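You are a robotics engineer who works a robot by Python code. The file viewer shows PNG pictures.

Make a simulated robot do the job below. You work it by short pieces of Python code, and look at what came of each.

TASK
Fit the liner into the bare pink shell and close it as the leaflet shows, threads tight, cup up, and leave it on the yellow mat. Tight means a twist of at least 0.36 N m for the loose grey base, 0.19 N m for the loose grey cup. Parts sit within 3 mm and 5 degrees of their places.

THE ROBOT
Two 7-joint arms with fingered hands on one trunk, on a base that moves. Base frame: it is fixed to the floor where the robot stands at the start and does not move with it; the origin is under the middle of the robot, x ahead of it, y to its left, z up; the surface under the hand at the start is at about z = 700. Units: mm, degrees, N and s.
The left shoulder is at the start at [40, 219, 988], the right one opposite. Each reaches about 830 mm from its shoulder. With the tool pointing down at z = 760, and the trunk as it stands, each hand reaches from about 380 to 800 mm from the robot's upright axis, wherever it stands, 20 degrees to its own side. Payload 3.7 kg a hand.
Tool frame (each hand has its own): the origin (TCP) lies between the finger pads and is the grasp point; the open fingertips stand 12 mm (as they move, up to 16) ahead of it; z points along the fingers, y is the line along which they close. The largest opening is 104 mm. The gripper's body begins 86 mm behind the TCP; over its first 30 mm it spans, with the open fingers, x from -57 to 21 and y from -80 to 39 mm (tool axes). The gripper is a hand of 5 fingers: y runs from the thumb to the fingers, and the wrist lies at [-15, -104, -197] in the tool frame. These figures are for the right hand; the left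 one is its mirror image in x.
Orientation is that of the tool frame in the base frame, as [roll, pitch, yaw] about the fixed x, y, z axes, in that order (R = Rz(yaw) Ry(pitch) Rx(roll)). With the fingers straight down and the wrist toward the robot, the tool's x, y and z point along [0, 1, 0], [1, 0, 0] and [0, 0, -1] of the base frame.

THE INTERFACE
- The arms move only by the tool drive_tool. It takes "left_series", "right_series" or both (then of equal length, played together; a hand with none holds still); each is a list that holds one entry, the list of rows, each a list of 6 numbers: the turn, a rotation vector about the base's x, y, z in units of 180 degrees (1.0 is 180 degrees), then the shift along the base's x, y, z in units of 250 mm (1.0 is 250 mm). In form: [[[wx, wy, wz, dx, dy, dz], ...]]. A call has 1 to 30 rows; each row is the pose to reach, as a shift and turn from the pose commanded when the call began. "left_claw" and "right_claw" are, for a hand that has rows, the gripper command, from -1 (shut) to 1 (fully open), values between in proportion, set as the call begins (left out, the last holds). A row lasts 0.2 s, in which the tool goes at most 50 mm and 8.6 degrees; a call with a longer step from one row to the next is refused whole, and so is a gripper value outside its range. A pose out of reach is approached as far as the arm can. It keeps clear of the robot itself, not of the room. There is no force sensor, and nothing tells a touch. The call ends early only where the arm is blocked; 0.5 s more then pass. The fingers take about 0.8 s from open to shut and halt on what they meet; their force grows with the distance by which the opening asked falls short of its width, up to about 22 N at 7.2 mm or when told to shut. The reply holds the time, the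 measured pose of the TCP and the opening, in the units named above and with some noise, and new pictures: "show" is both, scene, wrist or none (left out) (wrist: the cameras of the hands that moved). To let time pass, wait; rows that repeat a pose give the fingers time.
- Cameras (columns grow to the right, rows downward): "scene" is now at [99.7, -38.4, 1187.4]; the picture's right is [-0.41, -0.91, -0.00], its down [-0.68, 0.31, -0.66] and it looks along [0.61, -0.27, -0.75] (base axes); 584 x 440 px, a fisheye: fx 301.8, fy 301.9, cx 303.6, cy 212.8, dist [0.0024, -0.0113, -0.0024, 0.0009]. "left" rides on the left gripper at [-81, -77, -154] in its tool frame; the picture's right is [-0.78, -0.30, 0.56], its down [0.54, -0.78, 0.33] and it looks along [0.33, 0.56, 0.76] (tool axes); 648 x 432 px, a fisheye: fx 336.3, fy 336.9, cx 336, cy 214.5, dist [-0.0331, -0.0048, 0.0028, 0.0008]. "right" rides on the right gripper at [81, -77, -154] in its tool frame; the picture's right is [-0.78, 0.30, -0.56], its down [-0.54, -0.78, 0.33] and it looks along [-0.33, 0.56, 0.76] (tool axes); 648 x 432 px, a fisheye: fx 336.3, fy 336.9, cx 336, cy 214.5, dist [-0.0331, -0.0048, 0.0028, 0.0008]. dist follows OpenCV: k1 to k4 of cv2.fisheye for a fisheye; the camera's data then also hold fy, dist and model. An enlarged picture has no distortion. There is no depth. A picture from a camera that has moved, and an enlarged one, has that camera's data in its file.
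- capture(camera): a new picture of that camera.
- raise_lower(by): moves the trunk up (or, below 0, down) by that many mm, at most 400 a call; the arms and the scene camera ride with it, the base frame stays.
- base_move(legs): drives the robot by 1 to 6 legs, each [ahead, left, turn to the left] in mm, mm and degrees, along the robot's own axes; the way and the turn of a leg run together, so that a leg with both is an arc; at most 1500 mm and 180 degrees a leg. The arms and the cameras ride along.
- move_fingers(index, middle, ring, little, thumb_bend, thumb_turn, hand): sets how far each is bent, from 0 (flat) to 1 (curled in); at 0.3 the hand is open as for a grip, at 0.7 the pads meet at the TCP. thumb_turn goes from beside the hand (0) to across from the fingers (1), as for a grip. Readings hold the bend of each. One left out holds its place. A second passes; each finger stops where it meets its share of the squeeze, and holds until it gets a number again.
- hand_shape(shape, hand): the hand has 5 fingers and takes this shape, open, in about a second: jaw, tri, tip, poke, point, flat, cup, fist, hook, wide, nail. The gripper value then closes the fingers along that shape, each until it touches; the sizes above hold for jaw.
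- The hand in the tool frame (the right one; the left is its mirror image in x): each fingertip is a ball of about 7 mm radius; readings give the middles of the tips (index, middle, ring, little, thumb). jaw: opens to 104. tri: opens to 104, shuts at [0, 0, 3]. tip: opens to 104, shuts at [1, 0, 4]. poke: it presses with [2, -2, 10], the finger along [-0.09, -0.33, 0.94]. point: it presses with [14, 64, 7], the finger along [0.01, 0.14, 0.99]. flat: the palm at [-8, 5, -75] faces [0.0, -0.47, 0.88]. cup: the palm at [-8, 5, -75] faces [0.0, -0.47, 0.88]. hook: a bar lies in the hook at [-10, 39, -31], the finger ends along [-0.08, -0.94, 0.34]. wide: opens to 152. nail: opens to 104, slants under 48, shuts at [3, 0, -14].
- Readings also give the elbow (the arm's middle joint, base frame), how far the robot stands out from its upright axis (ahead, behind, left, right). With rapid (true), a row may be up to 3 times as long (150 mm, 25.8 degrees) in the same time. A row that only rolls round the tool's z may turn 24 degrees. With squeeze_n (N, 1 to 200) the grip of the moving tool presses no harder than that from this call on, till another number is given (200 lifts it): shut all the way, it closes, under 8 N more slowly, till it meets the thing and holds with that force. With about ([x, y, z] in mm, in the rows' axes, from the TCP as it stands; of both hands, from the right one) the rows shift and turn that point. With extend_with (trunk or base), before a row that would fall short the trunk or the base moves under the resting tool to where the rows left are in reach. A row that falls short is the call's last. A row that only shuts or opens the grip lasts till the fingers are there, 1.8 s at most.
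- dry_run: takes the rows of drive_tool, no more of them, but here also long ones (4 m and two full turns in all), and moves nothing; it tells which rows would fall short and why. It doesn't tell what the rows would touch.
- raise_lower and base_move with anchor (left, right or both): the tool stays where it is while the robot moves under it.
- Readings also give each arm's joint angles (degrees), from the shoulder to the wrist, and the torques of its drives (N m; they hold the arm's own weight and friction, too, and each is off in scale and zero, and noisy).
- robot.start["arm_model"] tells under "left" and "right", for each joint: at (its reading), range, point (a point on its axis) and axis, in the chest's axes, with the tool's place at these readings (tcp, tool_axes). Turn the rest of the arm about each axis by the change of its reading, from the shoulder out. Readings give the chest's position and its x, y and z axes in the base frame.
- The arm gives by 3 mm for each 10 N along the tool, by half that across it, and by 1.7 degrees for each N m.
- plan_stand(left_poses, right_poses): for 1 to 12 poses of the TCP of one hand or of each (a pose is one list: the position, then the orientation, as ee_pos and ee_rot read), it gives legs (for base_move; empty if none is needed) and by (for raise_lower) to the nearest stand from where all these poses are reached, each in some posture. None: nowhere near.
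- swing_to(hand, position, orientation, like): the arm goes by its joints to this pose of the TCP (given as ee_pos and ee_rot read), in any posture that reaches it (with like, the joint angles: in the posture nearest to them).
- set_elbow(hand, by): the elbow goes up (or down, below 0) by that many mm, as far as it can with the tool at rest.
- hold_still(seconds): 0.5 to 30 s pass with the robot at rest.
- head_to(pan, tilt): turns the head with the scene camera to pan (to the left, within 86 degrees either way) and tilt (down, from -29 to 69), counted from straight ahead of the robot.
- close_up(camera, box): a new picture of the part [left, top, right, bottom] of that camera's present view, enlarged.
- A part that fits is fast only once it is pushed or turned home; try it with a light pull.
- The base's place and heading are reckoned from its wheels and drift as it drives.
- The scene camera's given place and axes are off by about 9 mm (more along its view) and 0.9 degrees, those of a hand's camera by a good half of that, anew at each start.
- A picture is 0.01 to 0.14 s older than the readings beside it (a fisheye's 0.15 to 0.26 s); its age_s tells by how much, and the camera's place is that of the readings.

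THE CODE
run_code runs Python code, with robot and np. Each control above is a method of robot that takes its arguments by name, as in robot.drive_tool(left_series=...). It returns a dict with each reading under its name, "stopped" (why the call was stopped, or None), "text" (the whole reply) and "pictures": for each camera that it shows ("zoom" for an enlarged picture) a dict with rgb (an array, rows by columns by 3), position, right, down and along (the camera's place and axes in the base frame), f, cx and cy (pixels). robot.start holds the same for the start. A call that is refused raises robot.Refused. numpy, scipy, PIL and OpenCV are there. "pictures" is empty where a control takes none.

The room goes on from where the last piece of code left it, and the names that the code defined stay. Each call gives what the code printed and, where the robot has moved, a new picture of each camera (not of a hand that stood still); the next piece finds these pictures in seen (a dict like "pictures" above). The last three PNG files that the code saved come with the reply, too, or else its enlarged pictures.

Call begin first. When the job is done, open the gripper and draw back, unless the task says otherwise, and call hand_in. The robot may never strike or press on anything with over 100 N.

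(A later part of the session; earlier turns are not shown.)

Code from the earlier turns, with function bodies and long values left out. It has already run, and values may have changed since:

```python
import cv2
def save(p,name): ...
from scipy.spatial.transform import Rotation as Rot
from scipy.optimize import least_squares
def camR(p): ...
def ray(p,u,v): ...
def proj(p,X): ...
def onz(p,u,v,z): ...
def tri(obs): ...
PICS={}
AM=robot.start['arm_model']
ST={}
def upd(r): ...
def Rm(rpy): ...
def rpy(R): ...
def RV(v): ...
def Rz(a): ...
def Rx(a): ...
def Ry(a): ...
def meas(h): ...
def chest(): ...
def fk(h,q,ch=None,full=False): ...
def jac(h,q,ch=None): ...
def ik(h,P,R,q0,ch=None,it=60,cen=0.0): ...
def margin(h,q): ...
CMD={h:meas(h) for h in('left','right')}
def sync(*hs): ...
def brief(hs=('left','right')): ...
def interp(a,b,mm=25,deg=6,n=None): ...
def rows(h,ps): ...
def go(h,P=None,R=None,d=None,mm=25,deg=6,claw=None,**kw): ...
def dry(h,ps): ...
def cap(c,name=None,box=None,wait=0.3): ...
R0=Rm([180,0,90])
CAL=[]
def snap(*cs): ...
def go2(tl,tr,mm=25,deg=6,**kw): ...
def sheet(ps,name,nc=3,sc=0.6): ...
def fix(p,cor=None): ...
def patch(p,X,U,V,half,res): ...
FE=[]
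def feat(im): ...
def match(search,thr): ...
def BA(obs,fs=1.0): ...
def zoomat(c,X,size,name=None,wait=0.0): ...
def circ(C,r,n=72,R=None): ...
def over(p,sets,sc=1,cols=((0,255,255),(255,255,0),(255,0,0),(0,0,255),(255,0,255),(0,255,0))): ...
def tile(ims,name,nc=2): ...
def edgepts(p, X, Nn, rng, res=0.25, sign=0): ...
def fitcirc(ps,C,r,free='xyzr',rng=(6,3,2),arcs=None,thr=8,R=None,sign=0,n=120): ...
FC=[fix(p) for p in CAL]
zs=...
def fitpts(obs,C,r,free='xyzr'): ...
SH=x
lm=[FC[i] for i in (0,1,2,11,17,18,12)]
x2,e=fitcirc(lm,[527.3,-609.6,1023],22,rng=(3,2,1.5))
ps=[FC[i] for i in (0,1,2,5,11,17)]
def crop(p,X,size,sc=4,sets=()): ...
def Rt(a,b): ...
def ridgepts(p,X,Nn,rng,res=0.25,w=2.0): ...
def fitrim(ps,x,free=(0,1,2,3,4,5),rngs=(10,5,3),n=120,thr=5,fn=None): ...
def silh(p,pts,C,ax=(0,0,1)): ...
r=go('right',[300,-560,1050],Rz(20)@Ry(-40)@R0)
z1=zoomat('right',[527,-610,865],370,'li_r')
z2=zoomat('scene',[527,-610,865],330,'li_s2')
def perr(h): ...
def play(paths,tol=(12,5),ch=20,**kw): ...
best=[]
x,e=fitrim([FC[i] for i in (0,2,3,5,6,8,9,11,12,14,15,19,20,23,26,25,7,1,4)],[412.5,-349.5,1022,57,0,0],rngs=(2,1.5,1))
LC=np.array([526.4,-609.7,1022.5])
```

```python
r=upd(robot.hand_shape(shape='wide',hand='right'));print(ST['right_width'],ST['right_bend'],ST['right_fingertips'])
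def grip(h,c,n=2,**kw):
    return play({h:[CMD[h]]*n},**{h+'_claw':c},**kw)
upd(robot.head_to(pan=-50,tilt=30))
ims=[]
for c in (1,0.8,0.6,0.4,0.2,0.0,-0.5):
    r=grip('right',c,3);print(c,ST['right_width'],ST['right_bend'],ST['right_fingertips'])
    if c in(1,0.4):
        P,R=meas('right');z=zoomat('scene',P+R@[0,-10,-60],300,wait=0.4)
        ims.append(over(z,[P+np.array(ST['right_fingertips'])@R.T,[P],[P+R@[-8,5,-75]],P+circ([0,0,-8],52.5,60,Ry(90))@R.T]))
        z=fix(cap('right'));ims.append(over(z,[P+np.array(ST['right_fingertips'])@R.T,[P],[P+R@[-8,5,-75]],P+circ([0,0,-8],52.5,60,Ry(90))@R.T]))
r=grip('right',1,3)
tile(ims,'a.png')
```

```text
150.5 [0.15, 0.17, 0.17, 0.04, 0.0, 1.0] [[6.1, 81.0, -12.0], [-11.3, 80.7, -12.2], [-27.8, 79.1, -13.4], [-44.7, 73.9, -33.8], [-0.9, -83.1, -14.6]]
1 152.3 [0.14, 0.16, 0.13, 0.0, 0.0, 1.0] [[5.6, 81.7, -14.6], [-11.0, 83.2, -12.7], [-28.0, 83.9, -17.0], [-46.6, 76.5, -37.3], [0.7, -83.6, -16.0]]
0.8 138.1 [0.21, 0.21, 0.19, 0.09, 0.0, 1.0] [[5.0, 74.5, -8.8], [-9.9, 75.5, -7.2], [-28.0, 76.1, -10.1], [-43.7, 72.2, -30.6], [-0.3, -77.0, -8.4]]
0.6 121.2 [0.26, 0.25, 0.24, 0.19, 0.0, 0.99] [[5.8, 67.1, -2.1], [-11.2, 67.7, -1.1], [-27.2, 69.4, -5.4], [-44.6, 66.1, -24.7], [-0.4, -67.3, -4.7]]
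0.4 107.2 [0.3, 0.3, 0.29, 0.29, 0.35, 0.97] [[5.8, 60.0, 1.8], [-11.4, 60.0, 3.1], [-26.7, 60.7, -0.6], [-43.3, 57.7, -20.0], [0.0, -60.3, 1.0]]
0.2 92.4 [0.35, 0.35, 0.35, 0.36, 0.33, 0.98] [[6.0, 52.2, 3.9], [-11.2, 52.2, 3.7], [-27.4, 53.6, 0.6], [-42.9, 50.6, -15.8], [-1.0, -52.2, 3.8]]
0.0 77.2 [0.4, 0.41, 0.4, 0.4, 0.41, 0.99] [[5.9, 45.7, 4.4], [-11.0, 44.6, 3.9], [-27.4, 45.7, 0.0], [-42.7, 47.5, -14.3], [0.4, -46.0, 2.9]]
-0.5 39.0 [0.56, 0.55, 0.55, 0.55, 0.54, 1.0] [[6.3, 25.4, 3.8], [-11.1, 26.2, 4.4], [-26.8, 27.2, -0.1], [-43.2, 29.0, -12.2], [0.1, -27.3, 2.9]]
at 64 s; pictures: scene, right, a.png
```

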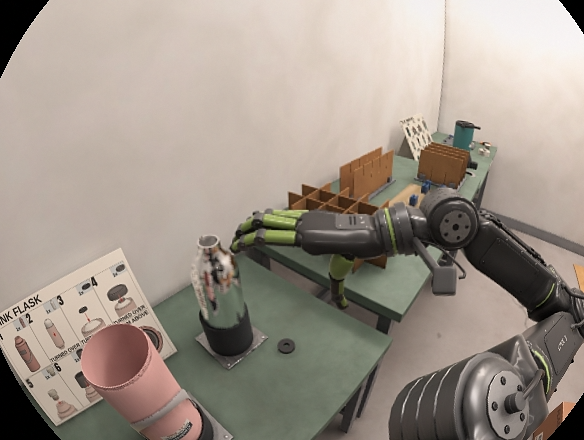

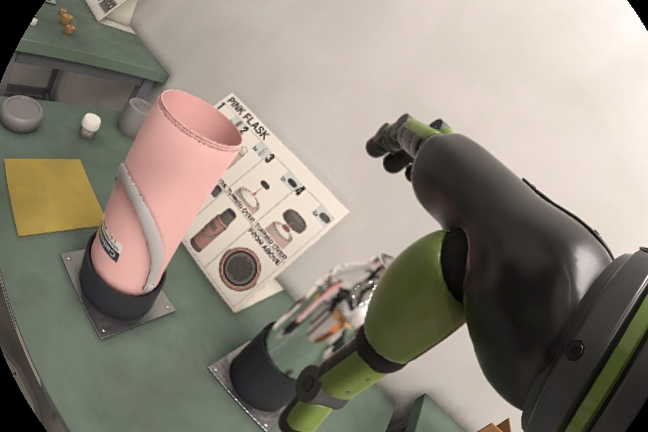

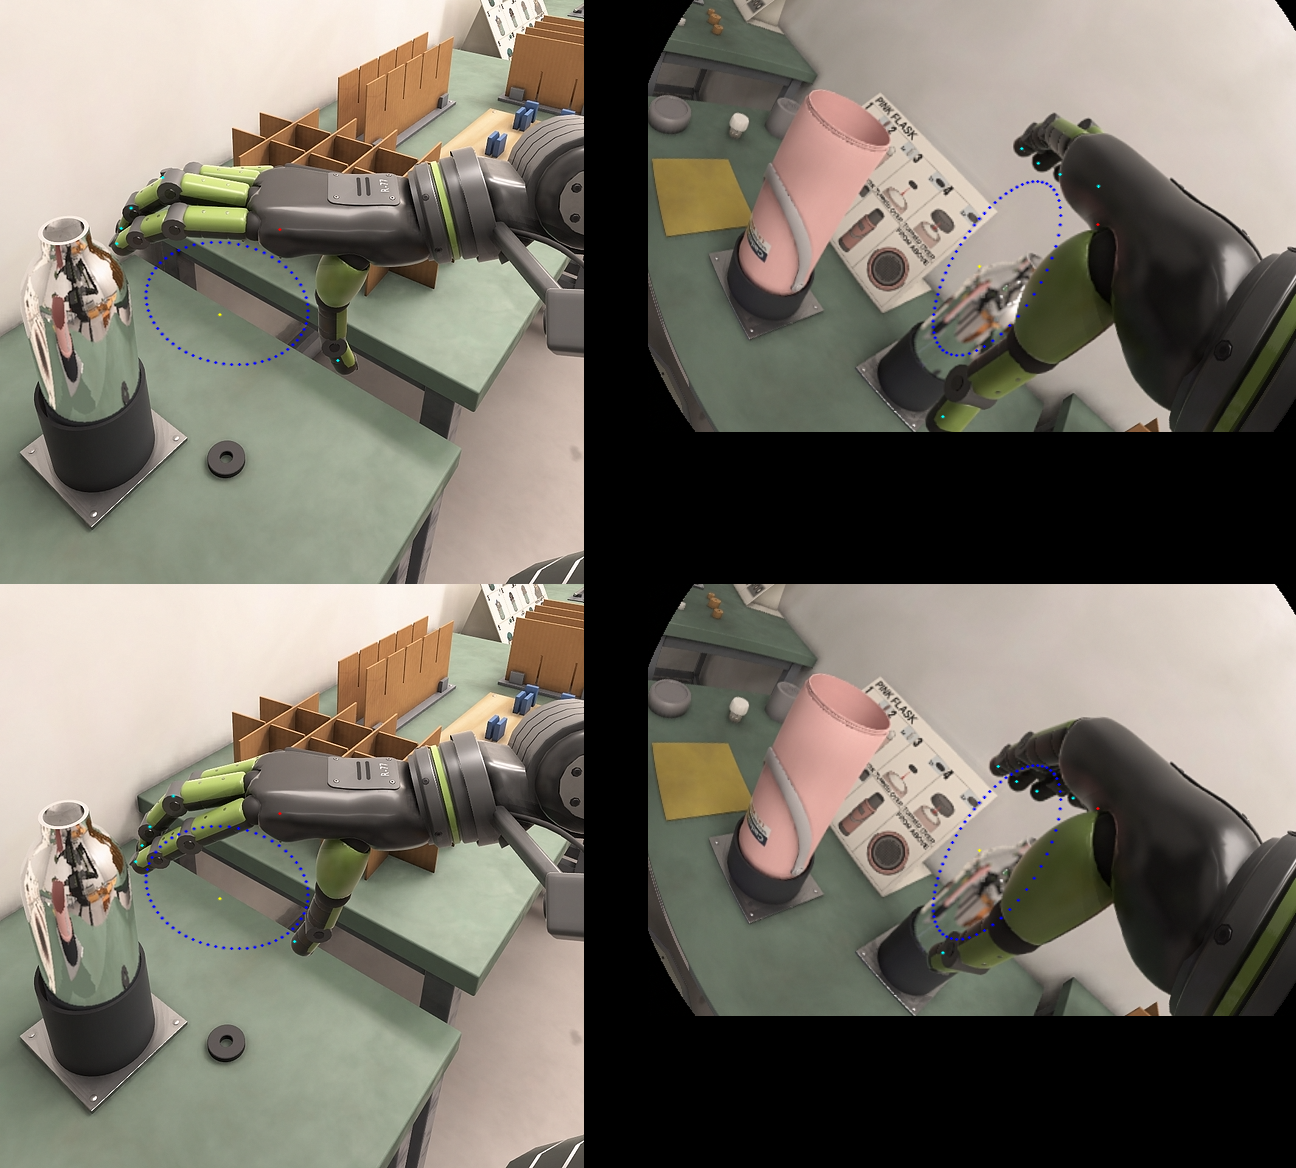

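```python
def frame(x=None,y=None,z=None):
    n=lambda v:np.array(v,float)/np.linalg.norm(v)
    if y is None: x=n(x);z=n(np.array(z)-x*(x@np.array(z)));y=np.cross(z,x)
    elif x is None: z=n(z);y=n(np.array(y)-z*(z@np.array(y)));x=np.cross(y,z)
    return np.stack([x,y,z],1)
def pathq(h,ps,q0=None,ch=None,cen=1):
    q=np.array(ST[h+'_joint angles'] if q0 is None else q0);out=[]
    for P,R in ps:
        q,e=ik(h,P,R,q,ch,it=30,cen=cen);out.append((q,e,margin(h,q)))
    return out
upd(robot.head_to(pan=20,tilt=40));c=fix(cap('scene'))['position'];print(c)
P=np.array([450,-80,1040.])
for zd in ([0.3,-1,0],[0.6,-1,0.2],[0,-1,-0.3]):
    Rg=frame(x=(P+[0,40,0])-c,z=zd);ps=interp(CMD['left'],(P,Rg));o=pathq('left',ps);print(zd,len(ps),o[-1],max(a[1] for a in o),min(a[2] for a in o),Rg)
```

```text
[ 115.16 -260.48 1328.14]
[0.3, -1, 0] 11 (array([ 170.  ,  142.14, -147.  ,  124.71,  128.59,  -25.22,  -34.78]), np.float64(147.2157956063992), np.float64(0.0)) 148.69621382576443 0.0 [[ 0.68  0.57  0.46]
 [ 0.45  0.17 -0.88]
 [-0.58  0.8  -0.14]]
[0.6, -1, 0.2] 14 (array([ 169.85,  147.  , -147.  ,  129.43,  147.62,  -16.94,  -65.02]), np.float64(189.1350383720411), np.float64(0.0)) 189.1350383720411 0.0 [[ 0.68  0.42  0.6 ]
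 [ 0.45  0.41 -0.79]
 [-0.58  0.81  0.09]]
[0, -1, -0.3] 8 (array([  9.75,  58.37,   1.29, 113.2 , 128.53, -39.  , -20.84]), np.float64(0.08824475257860424), np.float64(30.803915943824578)) 45.993968862161076 0.0 [[ 0.68  0.71  0.18]
 [ 0.45 -0.2  -0.87]
 [-0.58  0.67 -0.45]]
at 66 s; pictures: scene
```

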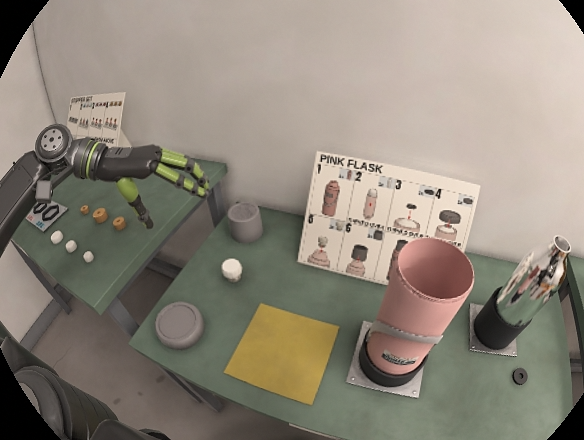

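```python
P=np.array([480,-20,1020.])
Rg=frame(x=(P+[0,50,0])-c,z=[0.3,-0.7,-0.65])
ps=interp(CMD['left'],(P,Rg));print(dry('left',ps));print(pathq('left',ps)[-1])
```

```text
every row is in reach
left fingertips at the last pose, as now bent (base frame): [[518.0, -38.0, 1059.0], [530.0, -30.0, 1050.0], [541.0, -19.0, 1043.0], [545.0, 5.0, 1044.0], [435.0, -4.0, 983.0]]
(array([ 16.49,  65.33,  -5.56, 100.09, 136.64, -46.1 , -30.56]), np.float64(0.1735341223318249), np.float64(27.36135383012939))
at 66 s; pictures: scene
```

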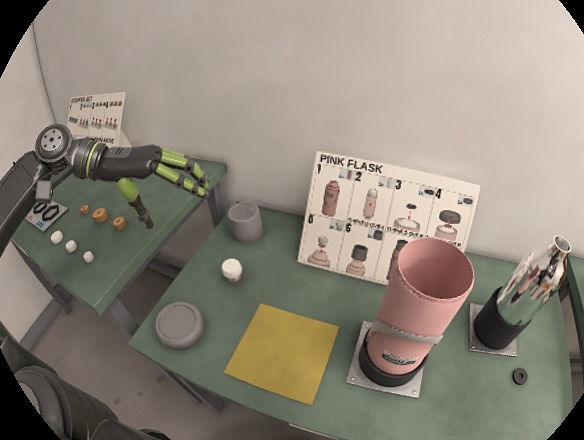

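```python
r=play({'left':ps});upd(robot.hand_shape(shape='wide',hand='left'));brief(['left'])
def rect(z,O,U,V,u0,u1,v0,v1,res,grid=20):
    gu=np.arange(u0,u1,res);gv=np.arange(v0,v1,res);a,b=np.meshgrid(gu,gv)
    uv=proj(z,O+a.reshape(-1,1)*U+b.reshape(-1,1)*V).astype(np.float32).reshape(len(gv),len(gu),2)
    im=cv2.remap(z['rgb'],uv[...,0],uv[...,1],cv2.INTER_CUBIC);im2=im.copy()
    if grid:
        for g in range(int(np.ceil(u0/grid))*grid,int(u1),grid):
            k=int(round((g-u0)/res));cv2.line(im2,(k,0),(k,im.shape[0]),(0,255,255),1);cv2.putText(im,str(g),(k+1,10),0,0.35,(0,0,255));cv2.putText(im2,str(g),(k+1,10),0,0.35,(0,0,255))
        for g in range(int(np.ceil(v0/grid))*grid,int(v1),grid):
            k=int(round((g-v0)/res));cv2.line(im2,(0,k),(im.shape[1],k),(0,255,255),1);cv2.putText(im,str(g),(0,k-1),0,0.35,(0,0,255));cv2.putText(im2,str(g),(0,k-1),0,0.35,(0,0,255))
    return cv2.addWeighted(im,0.7,im2,0.3,0)
ims=[]
for cl in (1,0.62,0.4,0.0):
    r=grip('left',cl,4);print(cl,ST['left_width'],ST['left_fingertips'])
    P,R=meas('left');z=zoomat('scene',P+R@[0,-10,-55],260,wait=0.4)
    im=rect(z,P,R[:,1],R[:,2],-130,110,-170,70,0.4)
    cv2.circle(im,(int(130/.4),int((170-5)/.4)),int(52.5/.4),(255,0,0),1);cv2.circle(im,(int(130/.4),int((170-0)/.4)),int(61.5/.4),(255,0,255),1);ims.append(im)
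tile(ims,'a.png');r=grip('left',1,4)
```

```text
left [478.9, -17.7, 1021.2] [131.1, 33.4, 38.0] w 151.3 q [29.2, 79.1, -30.3, 100.0, 163.7, -39.2, -50.5] tq [9.93, 11.13, 6.32, 0.28, 0.69, 0.12, 0.09]
1 151.7 [[-5.5, 82.2, -14.3], [11.1, 83.5, -12.9], [28.0, 83.0, -16.8], [45.9, 77.0, -36.9], [0.4, -83.0, -15.5]]
0.62 122.2 [[-6.8, 67.7, -3.7], [10.3, 68.9, -1.2], [28.0, 68.7, -4.8], [43.2, 63.7, -22.9], [-0.3, -68.3, -4.0]]
0.4 97.1 [[-5.4, 55.8, 4.3], [11.1, 60.4, 2.4], [26.5, 60.0, -0.1], [42.3, 54.9, -17.8], [-0.4, -60.1, 0.4]]
0.0 75.6 [[-5.9, 45.8, 3.8], [11.4, 45.6, 4.2], [26.4, 46.2, 0.2], [43.6, 47.7, -14.6], [0.0, -45.8, 3.0]]
at 78 s; pictures: scene, left, a.png
```

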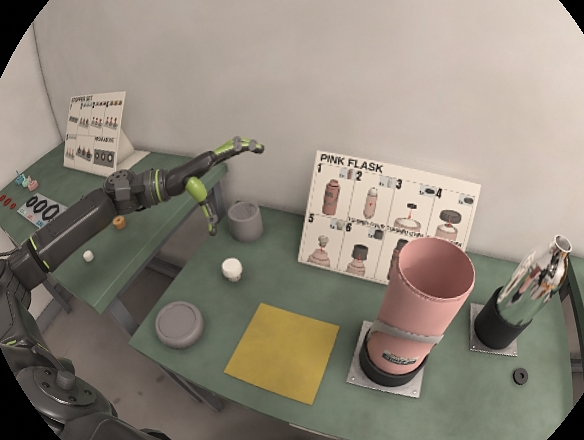

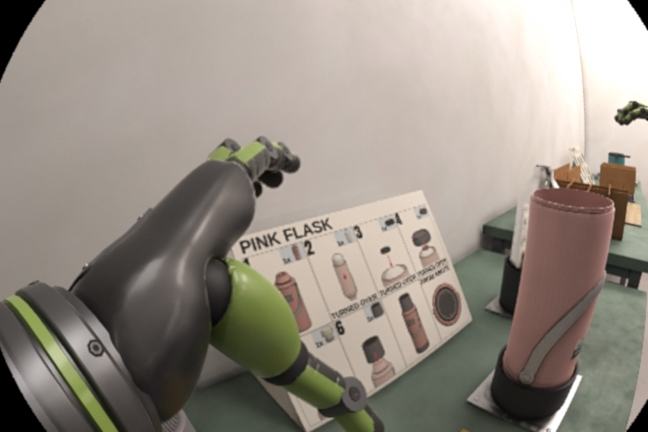

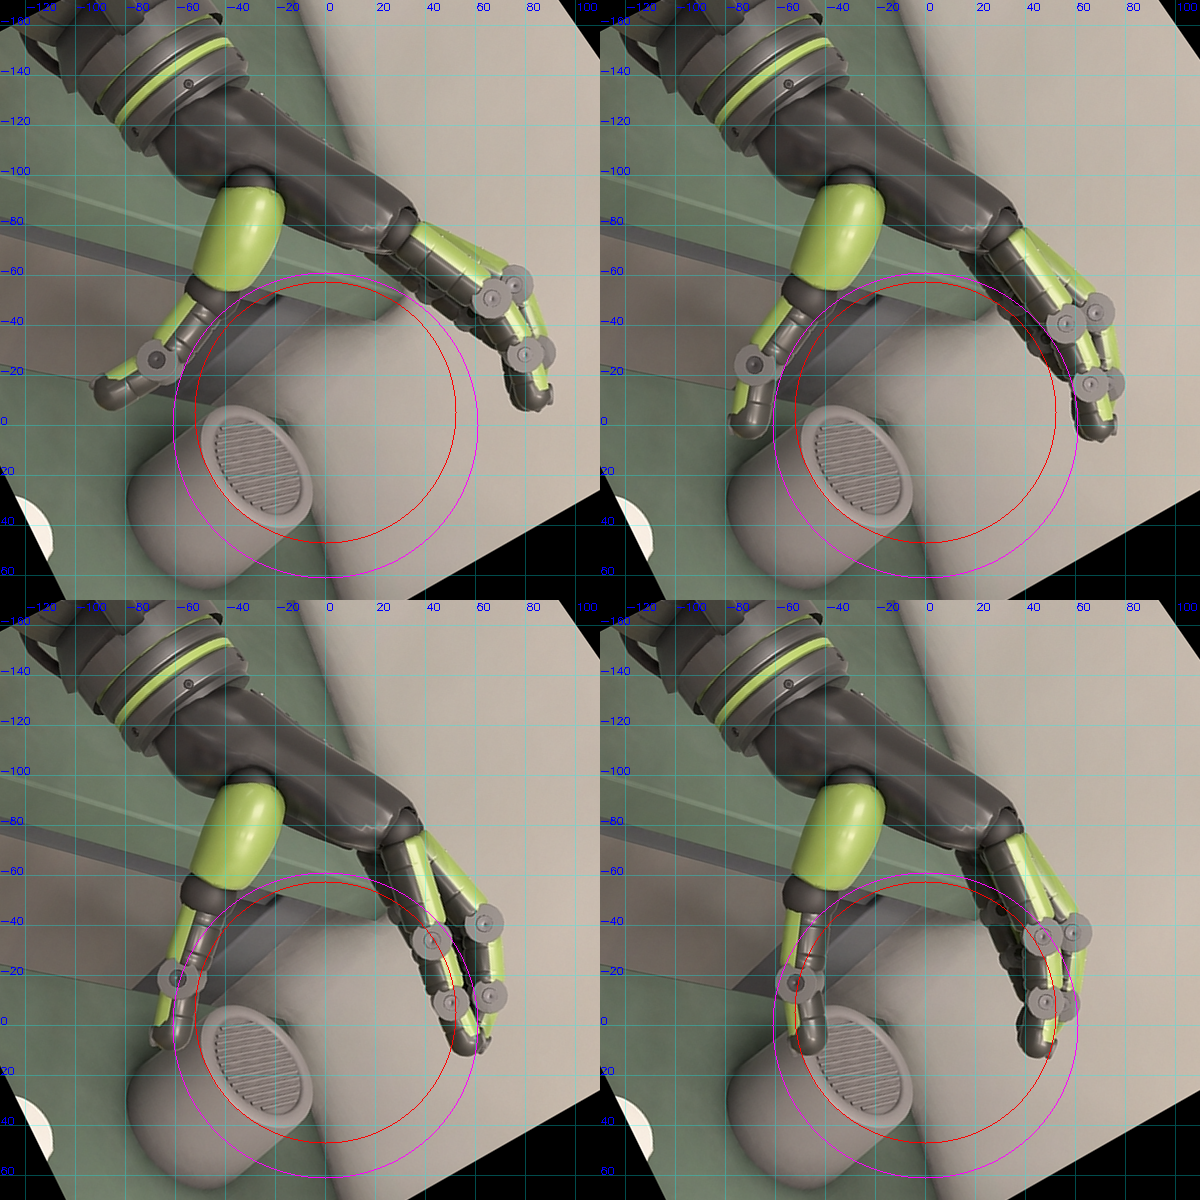

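```python
def side(h,az,up=True):
    z=[np.cos(np.radians(az)),np.sin(np.radians(az)),0];s=(1 if up else -1)*(1 if h=='right' else -1)
    return frame(x=[0,0,s],z=z)
rng_=np.random.default_rng(0)
def iks(h,P,R,n=30,ch=None):
    rg=np.array(AM[h]['range']);out=[]
    for k in range(n):
        q0=rg[:,0]+(rg[:,1]-rg[:,0])*(0.15+0.7*rng_.random(7))
        q,e=ik(h,np.array(P,float),R,q0,ch,it=80,cen=1)
        if e<1 and not any(np.abs(q-o).max()<25 for o in out): out.append(q)
    out.sort(key=lambda q:-margin(h,q));return out
def showik(h,P,R,k=4,**kw):
    o=iks(h,P,R,**kw)
    for q in o[:k]: print('  ',q.round(0),'m',margin(h,q).round(0),'elbow',fk(h,q,kw.get('ch'),full=True)[2][3].round(0))
    return o
for nm,P,R in [('grasp up',[527,-609,878],side('right',45)),('lift up',[500,-609,1190],side('right',45)),('over down',[412,-350,1190],side('right',45,False)),('in down',[412,-350,1052],side('right',45,False)),('grasp down',[527,-609,842],side('right',20,False)),('over up',[412,-350,1220],side('right',70)),('in up',[412,-350,1085],side('right',70))]:
    print(nm);showik('right',P,R,n=16)
for yaw in(-90,-60):
  print('left top',yaw);showik('left',[412,-350,1156],Rz(yaw)@R0,n=16)
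print(onz(z2,796-648,1076-648,707),onz(z2,873-648,1199-648,707),onz(z2,1027-648,1136-648,707))
```

```text
grasp up
   [ 35.  74. -75. 106. 111.  42.  51.] m 38.0 elbow [ 108. -809. 1023.]
   [  50.   74.  -92.  106.  -68.  -46. -126.] m 38.0 elbow [ 121. -809. 1039.]
   [ -9.  39.   1. 106.  21.  -4. 108.] m 38.0 elbow [  22. -709.  860.]
   [   8.   68.  -40.  106.  -72.  -31. -135.] m 37.0 elbow [  75. -799.  980.]
lift up
   [ 32.  34.  22. 128.  46. -74.  94.] m 16.0 elbow [ 196. -691.  896.]
   [-20.  85.  38. 128.  35. -33. 148.] m 16.0 elbow [  51. -826. 1087.]
   [ -16.   84.   34.  128. -144.   34.  -33.] m 16.0 elbow [  52. -826. 1084.]
   [  25.   48.   17.  128. -132.   62.  -74.] m 16.0 elbow [ 146. -751.  929.]
over down
   [ 49.  22.  -2. 123.  99. -75. -98.] m 21.0 elbow [ 275. -628.  928.]
   [  63.   56.  -35.  123.  128.  -39. -117.] m 21.0 elbow [ 215. -767. 1039.]
   [116.  67. -99. 123.   3.  27.  15.] m 21.0 elbow [ 169. -794. 1166.]
   [-30. 122.  39. 123.  43.  34. -21.] m 21.0 elbow [ 145. -771. 1255.]
in down
   [  22.   22.   -1.  126.  100.  -72. -122.] m 18.0 elbow [ 170. -629.  842.]
   [-46. 128.  26. 126.  59.  42. -59.] m 18.0 elbow [ 199. -754. 1235.]
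   [ 64.  68. -69. 126. -16.  26.   7.] m 18.0 elbow [ 168. -796. 1054.]
   [ 29.  49. -22. 126. -60.  44.  46.] m 18.0 elbow [ 161. -744.  929.]
grasp down
   [ 36.  69. -66.  79.  11.  54. -38.] m 61.0 elbow [ 125. -799. 1006.]
   [ 11.  57. -23.  79. -20.  55. -17.] m 60.0 elbow [  95. -773.  937.]
   [ 56.  70. -94.  79.  25.  56. -47.] m 53.0 elbow [ 146. -801. 1036.]
   [  7.  38.   6.  79. -54.  68.   2.] m 47.0 elbow [  92. -706.  862.]
over up
   [ 145.   60. -122.  144.   18.  -42. -166.] m 0.0 elbow [ 150. -774. 1244.]
   [ 55.  29. -17. 144.  39. -82. 124.] m 0.0 elbow [ 281. -658.  960.]
   [ 73.  54. -42. 144.  38. -63. 149.] m 0.0 elbow [ 236. -757. 1064.]
   [  68.   50.  -37.  144. -141.   66.  -36.] m 0.0 elbow [ 245. -745. 1043.]
in up
left top -90
   [103.  12. -60.  81. 108. -88. -13.] m 27.0 elbow [ 343.  -19. 1186.]
   [123.  17. -91.  81. -44.  70. 155.] m 17.0 elbow [ 297.    6. 1275.]
left top -60
   [111.  17. -70.  92.  99. -80.  21.] m 35.0 elbow [ 324.    7. 1224.]
   [ 111.   17.  -70.   92.  -81.   80. -158.] m 14.0 elbow [ 324.    7. 1224.]
   [ 153.   12. -125.   92.  -24.   45.  172.] m 0.0 elbow [ 194.  -20. 1379.]
   [ 166.   -2. -147.   92. -164.  -43.  -38.] m 0.0 elbow [ 133.  -92. 1409.]
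[ 597.29 -551.    707.  ] [ 478.42 -550.88  707.  ] [ 477.71 -669.91  707.  ]
at 78 s; pictures: none, as the robot has not moved
```

```python
cp,cR=chest()
def tiltposes(G,az,th,s=97,t=13):
    Rr_=side('right',az);Q=RV(Rr_[:,2]*-th);a=Q@[0,0,1]
    return (np.array(G,float),Q@Rr_),(np.array(G)+a*(s+t),Q@Rz(az-90)@R0)
for back,dz in((0,0),(100,0),(100,-60)):
  ch=(cp+[-back,0,dz],cR)
  for az in(35,):
    for G,th in(([412,-350,925],0),([430,-380,1000],0),([430,-400,1000],35),([430,-400,1000],72)):
        a,b=tiltposes(G,az,th);print(back,dz,az,G,th);showik('right',*a,k=1,n=6,ch=ch);showik('left',*b,k=1,n=6,ch=ch)
```

```text
0 0 35 [412, -350, 925] 0
   [  0.  23. -53. 133. 117.  66. -27.] m 11.0 elbow [  56. -618.  808.]
   [100.  22. -77. 107.  84. -72.  34.] m 37.0 elbow [ 336.   28. 1163.]
0 0 35 [430, -380, 1000] 0
   [ 13.  27. -50. 143. -46. -77. 143.] m 1.0 elbow [ 121. -640.  828.]
   [ 109.   14.  -76.   92.  -87.   74. -152.] m 20.0 elbow [ 333.  -12. 1214.]
0 0 35 [430, -400, 1000] 35
   [ -20.  -12.   -9.  137. -156.   10. -157.] m 7.0 elbow [ -44. -440.  808.]
   [ 98.  39. -78. 132.  50. -47.  59.] m 12.0 elbow [ 297.  113. 1144.]
0 0 35 [430, -400, 1000] 72
   [-14.  -6.   1. 128. 115. -26. -86.] m 16.0 elbow [ -17. -476.  796.]
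   [  1.   8. -18. 140.  60. -37. -32.] m 4.0 elbow [ 67. -35. 791.]
100 0 35 [412, -350, 925] 0
   [  6.  11. -37. 119. 128.  51. -35.] m 25.0 elbow [  -9. -560.  797.]
   [ 95.  16. -73.  84.  83. -73.  14.] m 39.0 elbow [ 249.   -4. 1136.]
100 0 35 [430, -380, 1000] 0
   [  94.   34. -122.  127.  -12.  -97. -154.] m 17.0 elbow [ 215. -670. 1116.]
   [  81.  -17.  -18.   67. -145.  109.  172.] m 0.0 elbow [ 241. -170. 1078.]
100 0 35 [430, -400, 1000] 35
   [  0.  -8.  -7. 120.  -3. -11.  55.] m 15.0 elbow [ -36. -462.  793.]
   [ 61.  15. -36. 111.  53. -70.  12.] m 33.0 elbow [219.   3. 971.]
100 0 35 [430, -400, 1000] 72
   [  6.  13. -12. 111.  -1.  13.  40.] m 33.0 elbow [  -8. -578.  800.]
   [ 46.  42. -60. 120. 119.  12. -61.] m 24.0 elbow [123. 130. 940.]
100 -60 35 [412, -350, 925] 0
   [ 27.  24. -53. 126. 140.  74. -29.] m 18.0 elbow [  87. -624.  788.]
   [ 141.    4. -134.   78.  -21.   41.  164.] m 8.0 elbow [ 151.  -61. 1283.]
100 -60 35 [430, -380, 1000] 0
   [ 106.   34. -121.  130.   -2.  -95. -154.] m 14.0 elbow [ 206. -672. 1113.]
   [100.  -5. -45.  56.  70. -95.   2.] m 18.0 elbow [ 248. -109. 1115.]
100 -60 35 [430, -400, 1000] 35
   [  9.   0. -13. 126. -22. -26.  79.] m 18.0 elbow [   9. -506.  736.]
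   [ 70.  13. -33. 107.  57. -75.  14.] m 36.0 elbow [239. -11. 955.]
100 -60 35 [430, -400, 1000] 72
   [ 61.  54. -85. 118. 106.  60. -30.] m 26.0 elbow [ 121. -752.  949.]
   [ 24.   3. -13. 123.  61. -44. -25.] m 21.0 elbow [ 88. -60. 764.]
at 78 s; pictures: none, as the robot has not moved
```

```python
a=upd(robot.head_to(pan=86,tilt=40))['pictures']['scene']['rgb']
b=upd(robot.head_to(pan=-86,tilt=40))['pictures']['scene']['rgb']
tile([a,b],'a.png');upd(robot.head_to(pan=-10,tilt=45));print(ST['stands out'])
```

```text
[569.0, 379.0, 593.0, 553.0]
at 85 s; pictures: scene, a.png
```

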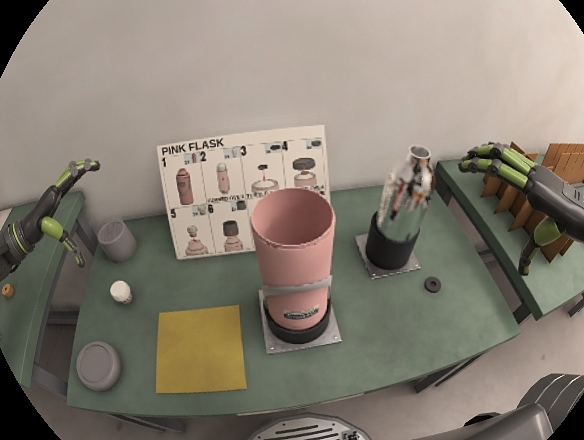

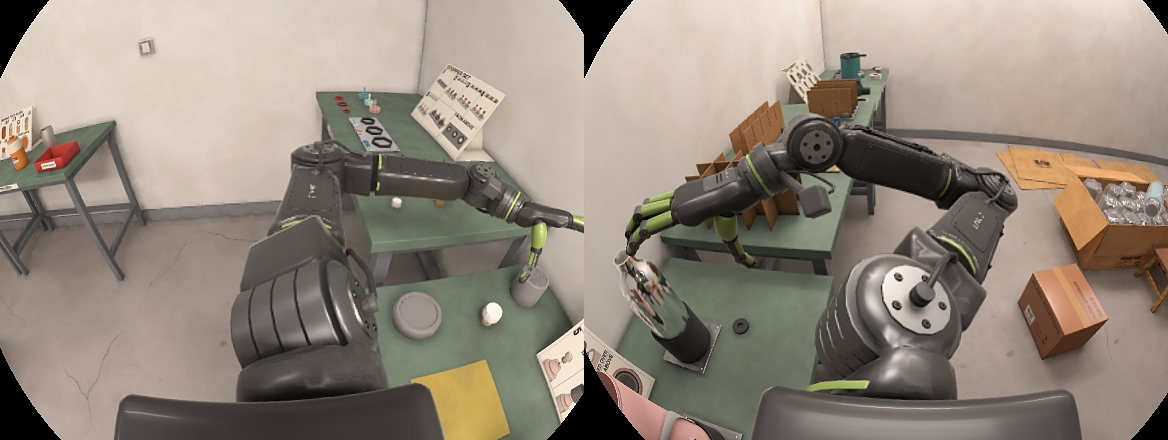

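```python
print(onz(fix(dict(upd(robot.head_to(pan=-86,tilt=40))['pictures']['scene'],cam='scene')),1050-584,358,0))
upd(robot.head_to(pan=0,tilt=45))
for f in FE:
    pr=fix(CAL[f['ref']]);d=ray(pr,*f['uv']);f['X']=pr['position']+d*((f['X']-pr['position'])@d)
    f['T']=feat(patch(pr,f['X'],f['U'],f['V'],f['half'],1.0)[0])
OBJ=dict(shell=np.array([412.5,-350,1021.5]),linertop=np.array([526.4,-609.7,1022.5]),holder=np.array([537.5,-610.5,707]),ring=np.array([415.3,-689.2,707]),mat=np.mean([f['X'] for f in FE[:4]],0))
def matchp(p,search=14,thr=0.88):
    o=[]
    for j,f in enumerate(FE):
        if j==7: continue
        im,ok=patch(p,f['X'],f['U'],f['V'],f['half']+search,1.0);m=cv2.matchTemplate(feat(im),f['T'],cv2.TM_CCOEFF_NORMED)
        y,x=np.unravel_index(m.argmax(),m.shape)
        if m[y,x]<thr or min(x,y)==0 or max(x,y)==m.shape[0]-1: continue
        dx=0.5*(m[y,x-1]-m[y,x+1])/(m[y,x-1]-2*m[y,x]+m[y,x+1]);dy=0.5*(m[y-1,x]-m[y+1,x])/(m[y-1,x]-2*m[y,x]+m[y+1,x])
        Y=f['X']+(x+dx-search)*f['U']+(y+dy-search)*f['V']
        if patch(p,Y,f['U'],f['V'],f['half'],8.0)[1]: o.append((j,proj(p,Y)[0]))
    return o
def localize(cams=('scene',),apply=True):
    ps=[fix(cap(c)) for c in cams];ob=[matchp(p) for p in ps];c0=np.array([450,-350,700.])
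    tf=lambda x,X:(X-c0)@Rz(x[2]).T+c0+[x[0],x[1],0]
    def res(x): return np.concatenate([(proj(p,tf(x,np.array([FE[j]['X'] for j,_ in o])))-np.array([u for _,u in o])).ravel() for p,o in zip(ps,ob) if o])
    s=least_squares(res,np.zeros(3),loss='cauchy',f_scale=0.4);print('loc',s.x,[len(o) for o in ob],np.median(np.abs(s.fun)).round(2))
    if apply:
        for f in FE: f['X']=tf(s.x,f['X'])
        for k in OBJ: OBJ[k]=tf(s.x,OBJ[k])
localize(apply=False)
r=upd(robot.base_move(legs=[[-120,0,0]]));upd(robot.hold_still(seconds=1.5));sync();brief();print(ST['robot x, y, heading'],ST['chest position'])
localize();print(OBJ)
```

```text
[-723.72 -913.98    0.  ]
loc [1.26 0.8  0.22] [18] 0.13
left [359.5, -17.3, 1020.8] [131.2, 33.6, 38.0] w 151.1 q [29.2, 79.1, -30.3, 100.0, 163.7, -39.2, -50.5] tq [9.72, 10.77, 6.27, 0.26, 0.67, 0.12, 0.07]
right [180.3, -584.5, 1069.6] [145.1, 1.0, 123.9] w 151.8 q [117.3, 124.5, -86.7, 143.8, 117.5, -47.1, -15.0] tq [-0.61, -4.9, 4.31, -1.82, 0.36, 1.24, 0.14]
[-116.6, -293.7, 0.1] [-117.6, -291.2, 1106.1]
loc [2.7  0.04 0.11] [14] 0.18
{'shell': array([ 415.2 , -350.03, 1021.5 ]), 'linertop': array([ 529.59, -609.51, 1022.5 ]), 'holder': array([ 540.69, -610.29,  707.  ]), 'ring': array([ 418.64, -689.22,  707.  ]), 'mat': array([ 364.96, -120.05,  702.67])}
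at 92 s; pictures: scene, right, left
```

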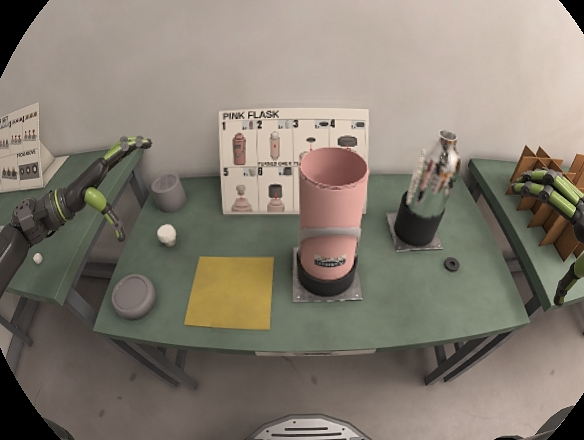

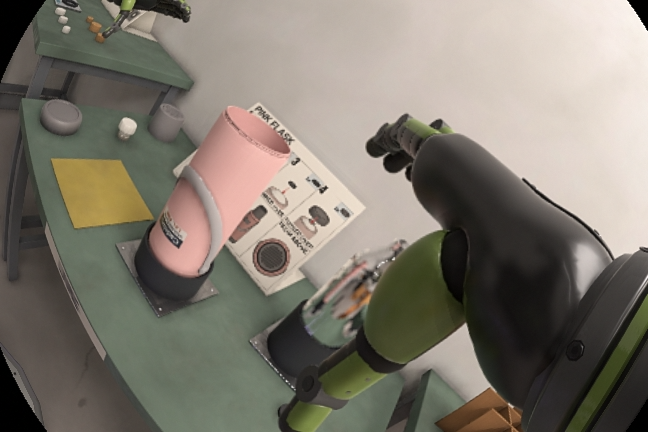

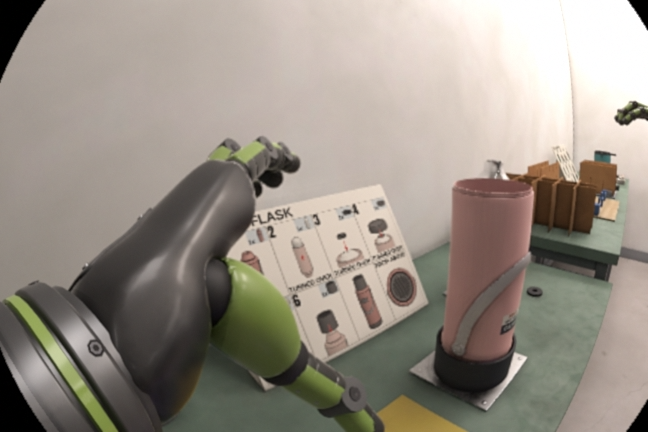

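```python
def swing(h,P,R,like=None):
    kw=dict(hand=h,position=[float(x) for x in P],orientation=[float(x) for x in rpy(R)])
    if like is not None: kw['like']=[float(x) for x in like]
    r=upd(robot.swing_to(**kw));upd(robot.hold_still(seconds=0.5));sync(h);brief([h]);return r
def goto(h,P,R=None,fine=1,**kw):
    P=np.array(P,float);sync(h);R=CMD[h][1] if R is None else R
    r=go(h,P,R,**kw)
    for k in range(fine):
        if r['bad']: break
        e,w=perr(h)
        if np.linalg.norm(e)>0.8 or np.linalg.norm(w)>0.35:
            sync(h);r=play({h:interp(CMD[h],(P,R),n=2)})
    return r
Rg=side('right',40)
o=showik('right',[300,-720,1020],Rg,n=12)
q,e=ik('right',np.array([300,-720,1020.]),Rg,[0,50,0,120,20,-10,110]);print(q,e)
q2,e=ik('right',np.array([535,-610,878.]),Rg,q);print(q2,e)
```

```text
[  7.  11.  58. 124.  68. -71.  51.] m 20.0 elbow [ -29. -585.  803.]
   [ 32. 114. -73. 124. 105.  44.  76.] m 20.0 elbow [-130. -806. 1205.]
   [  -8.   21.   51.  124. -107.   53. -122.] m 20.0 elbow [-105. -638.  819.]
   [  70.  113.  -99.  124.  -77.  -29. -110.] m 20.0 elbow [-176. -809. 1140.]
[-54.5   53.87  49.88 124.44  36.7   -3.85 121.24] 0.08344647890893653
[ 17.5   31.51 -10.7   81.99  12.27  -5.42 111.  ] 0.013003209416927218
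at 92 s; pictures: none, as the robot has not moved
```

```python
q,e=ik('right',np.array([300,-720,1020.]),Rg,[10,60,-20,120,40,10,125]);print(q,e,fk('right',q,full=True)[2][3])
r=swing('right',[300,-720,1020],Rg,q);print(r['stopped'],ST['right_elbow'])
upd(robot.head_to(pan=-25,tilt=40))
r=goto('right',[410,-715,900],Rg);brief(['right'])
z1=zoomat('right',[535,-610,865],370,'li_r',0.5);z2=zoomat('scene',[535,-610,865],330,'li_s2')
A=OBJ['holder'];B=OBJ['linertop'];ax=(B-A)/np.linalg.norm(B-A)
sets=[circ(B,23,36),np.vstack([circ(A+ax*t,52.7,36) for t in(110,170,240)]),circ(A+[0,0,101],60,36)]
tile([over(z1,sets),over(z2,sets)],'a.png')
```

```text
[-54.16  53.72  49.76 124.42  39.83  -4.   117.99] 0.01907607302055995 [-211.58 -773.29  994.57]
code24:3: UserWarning: Gimbal lock detected. Setting third angle to zero since it is not possible to uniquely determine all angles.
  r=swing('right',[300,-720,1020],Rg,q);print(r['stopped'],ST['right_elbow'])
right [300.0, -719.7, 1018.8] [165.7, -90.0, 54.2] w 151.8 q [-55.3, 54.4, 50.2, 125.2, 22.2, -4.3, 136.0] tq [1.24, 6.76, 6.31, 2.0, -0.08, 0.92, 0.01]
None [-211.5, -777.9, 999.3]
right [412.0, -714.6, 900.3] [44.3, -89.9, 175.7] w 151.8 q [-12.4, 50.1, 7.4, 98.7, 14.1, 1.5, 126.4] tq [6.53, 10.56, 5.7, 3.39, 0.0, 1.01, -0.01]
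at 103 s; pictures: scene, right, a.png
```

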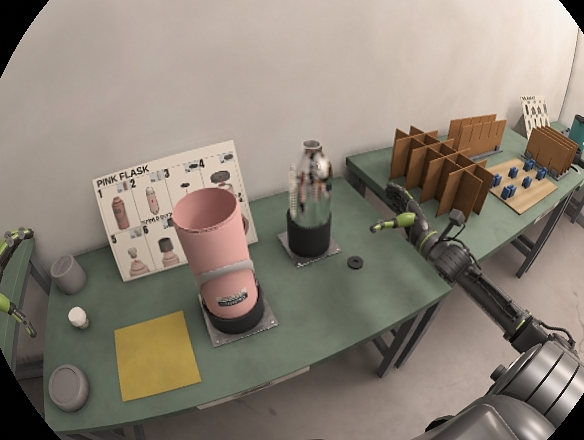

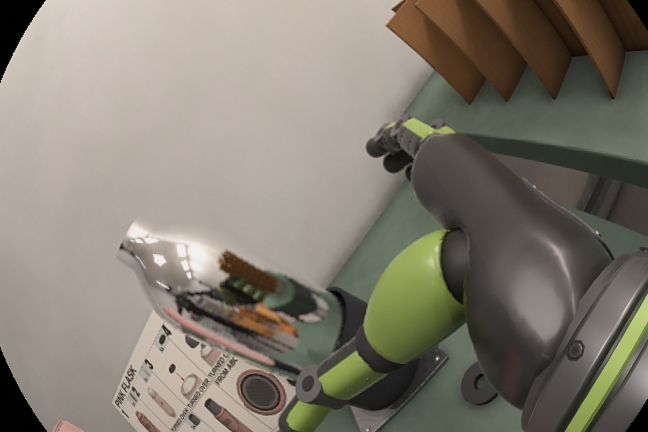

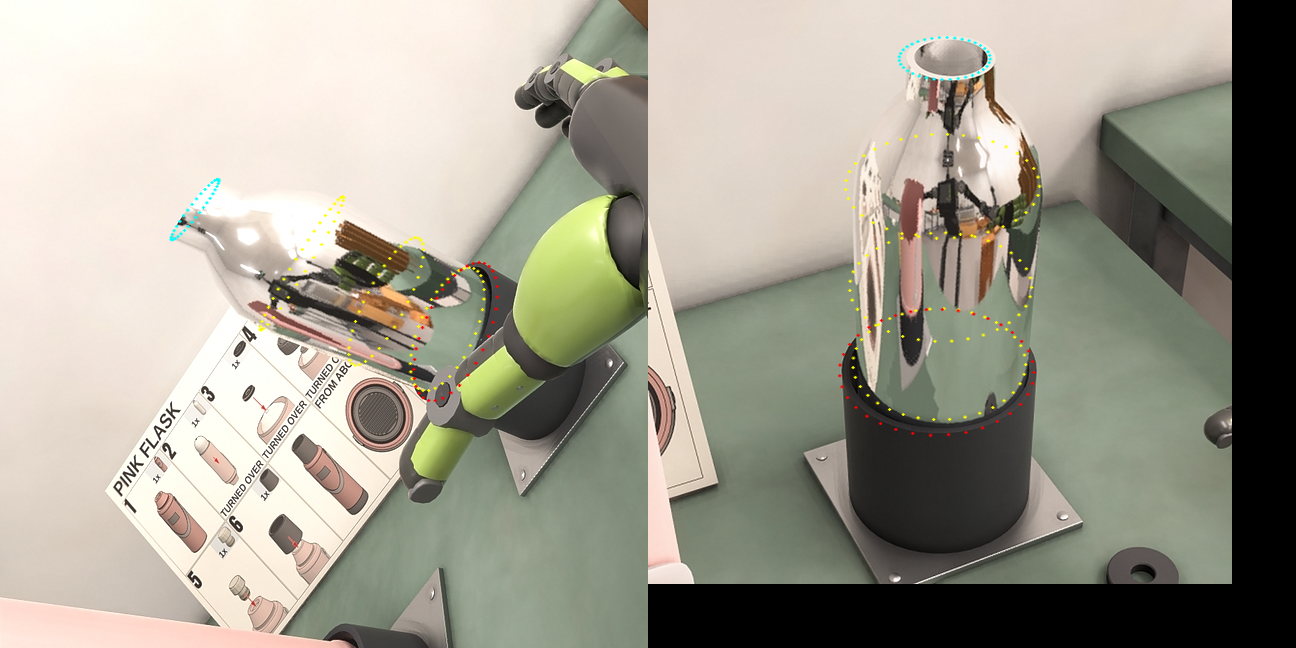

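```python
import warnings;warnings.filterwarnings('ignore')
Rl=frame(x=ax,z=Rg[:,2]);Pg=A+ax*173+[-0.5,-1,0]+Rl[:,2]*1
r=goto('right',Pg-Rl[:,2]*70,Rl,fine=0);r=goto('right',Pg,Rl,mm=10);upd(robot.hold_still(seconds=0.5));brief(['right']);print(Pg,perr('right'))
z1=zoomat('right',Pg,300,'li_r',0.5);z2=zoomat('scene',Pg,300,'li_s2')
tile([over(z1,sets),over(z2,sets)],'a.png')
```

```text
right [534.5, -608.8, 880.1] [36.8, -87.8, -177.2] w 151.8 q [16.8, 29.9, -9.2, 82.3, 6.5, -3.6, 114.7] tq [11.61, 6.93, 3.62, 5.02, 0.07, 1.19, 0.0]
[ 534.87 -610.22  879.92] (array([-0.37,  1.42,  0.18]), array([ 0.26, -0.18, -0.41]))
at 108 s; pictures: scene, right, a.png
```

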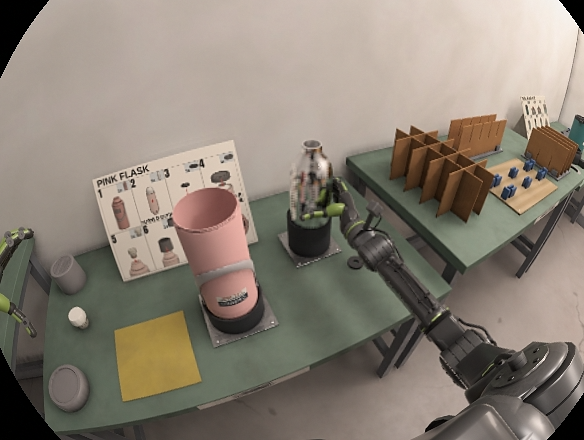

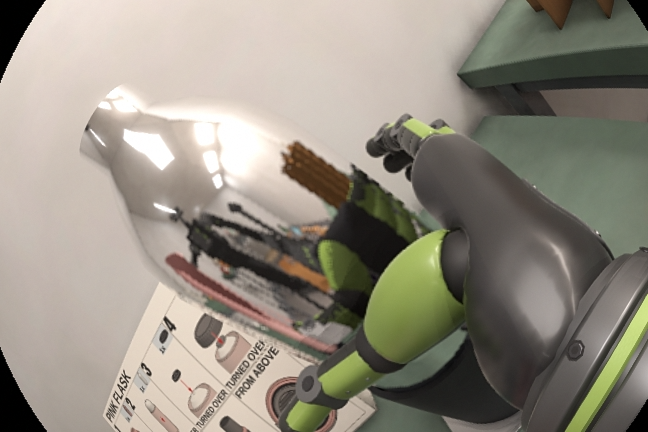

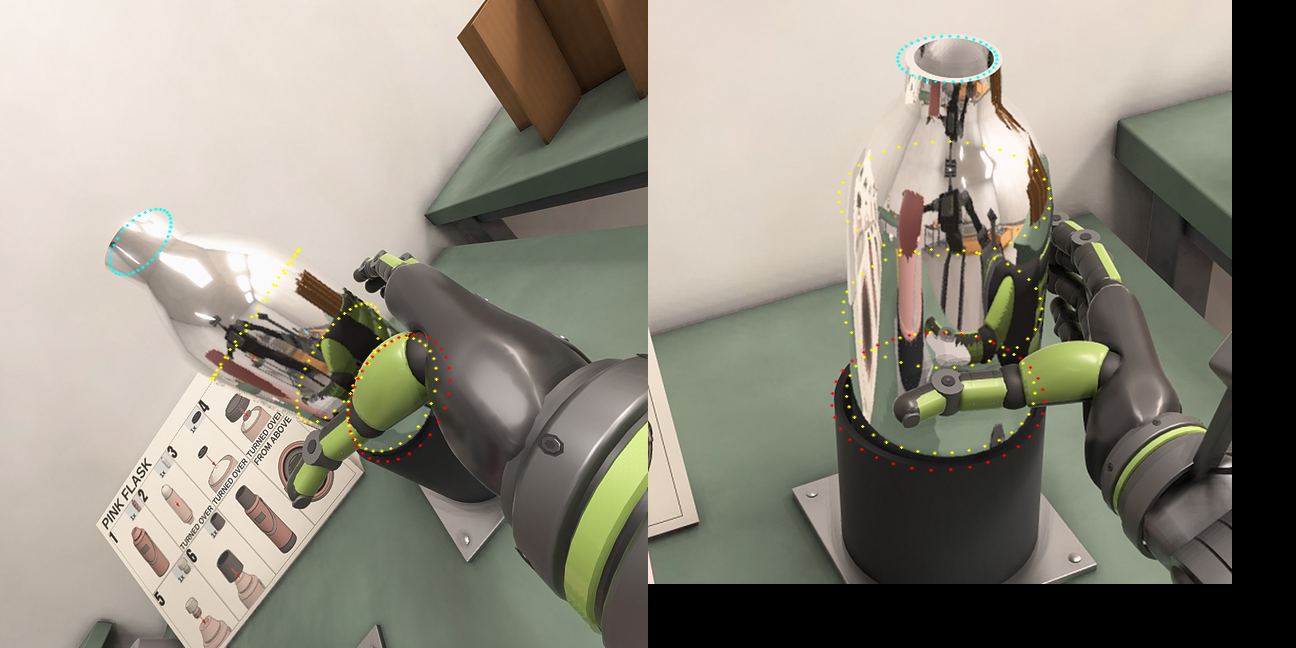

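```python
def fing(h): print(h,'w',ST[h+'_width'],ST[h+'_bend'],ST[h+'_fingertips'])
r=go('right',d=[0,-2,0]);r=grip('right',0.65,3);fing('right')
tq0=np.array(ST['right_joint torques'])
r=grip('right',-1,8);fing('right');brief(['right'])
z1=zoomat('right',Pg,300,'li_r',0.5);z2=zoomat('scene',Pg,300,'li_s2')
tile([over(z1,sets),over(z2,sets)],'a.png')
```

```text
right w 125.6 [0.25, 0.24, 0.23, 0.2, 0.0, 1.0] [[5.2, 68.5, -4.2], [-11.7, 70.4, -1.8], [-27.3, 70.4, -5.3], [-42.2, 64.4, -24.0], [0.5, -70.1, -3.5]]
right w 93.3 [0.33, 0.35, 0.35, 0.37, 0.33, 0.97] [[6.4, 55.0, 3.7], [-10.8, 52.6, 4.5], [-27.7, 52.3, 0.2], [-43.2, 50.2, -16.1], [-0.3, -58.8, 1.8]]
right [535.0, -612.7, 880.3] [38.8, -87.9, -179.2] w 93.3 q [16.9, 30.3, -9.4, 81.9, 6.7, -3.3, 114.8] tq [11.4, 5.99, 3.46, 5.01, 0.11, 1.11, 0.1]
at 112 s; pictures: scene, right, a.png
```

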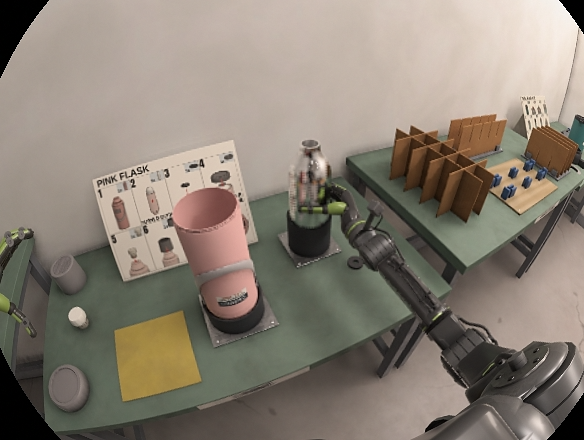

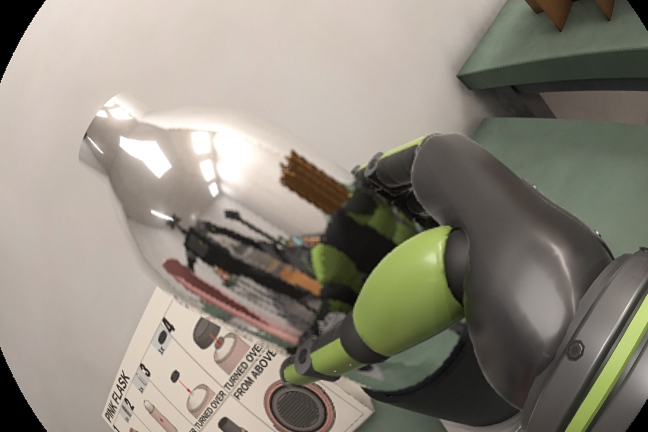

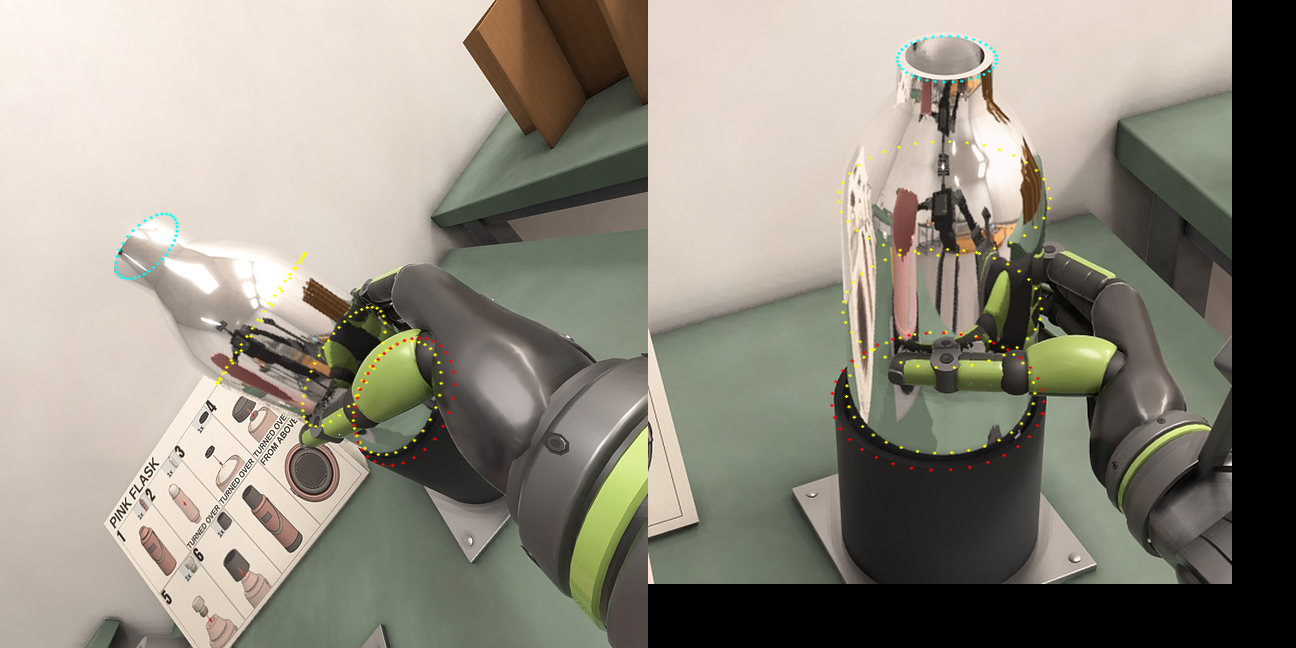

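```python
def wz(c,box,wait=0.3): return fix(cap(c,box=box,wait=wait))
a=wz('right',[60,70,200,210])
r=go('right',d=[2,0,15],R=Rg,mm=4,deg=1);upd(robot.hold_still(seconds=1));brief(['right']);fing('right')
b=wz('right',[60,70,200,210]);upd(robot.hold_still(seconds=5));c_=wz('right',[60,70,200,210]);brief(['right'])
tile([a['rgb'],b['rgb'],c_['rgb'],zoomat('scene',Pg,330)['rgb']],'a.png')
```

```text
right [536.6, -612.3, 894.1] [-89.8, -89.7, -50.3] w 93.2 q [17.9, 33.0, -11.0, 85.1, 9.0, -8.6, 116.0] tq [14.18, 7.19, 5.59, 6.49, 0.12, 1.99, 0.23]
right w 93.2 [0.33, 0.35, 0.35, 0.37, 0.34, 0.98] [[6.5, 54.9, 3.9], [-12.5, 53.3, 3.5], [-28.9, 53.3, -0.2], [-43.4, 51.1, -16.2], [-1.5, -58.7, 2.5]]
right [536.7, -612.3, 894.0] [-89.8, -89.7, -50.3] w 94.1 q [17.9, 33.0, -11.0, 85.1, 9.0, -8.6, 115.9] tq [14.75, 7.16, 5.52, 6.72, 0.1, 2.05, 0.21]
at 120 s; pictures: scene, right, a.png
```

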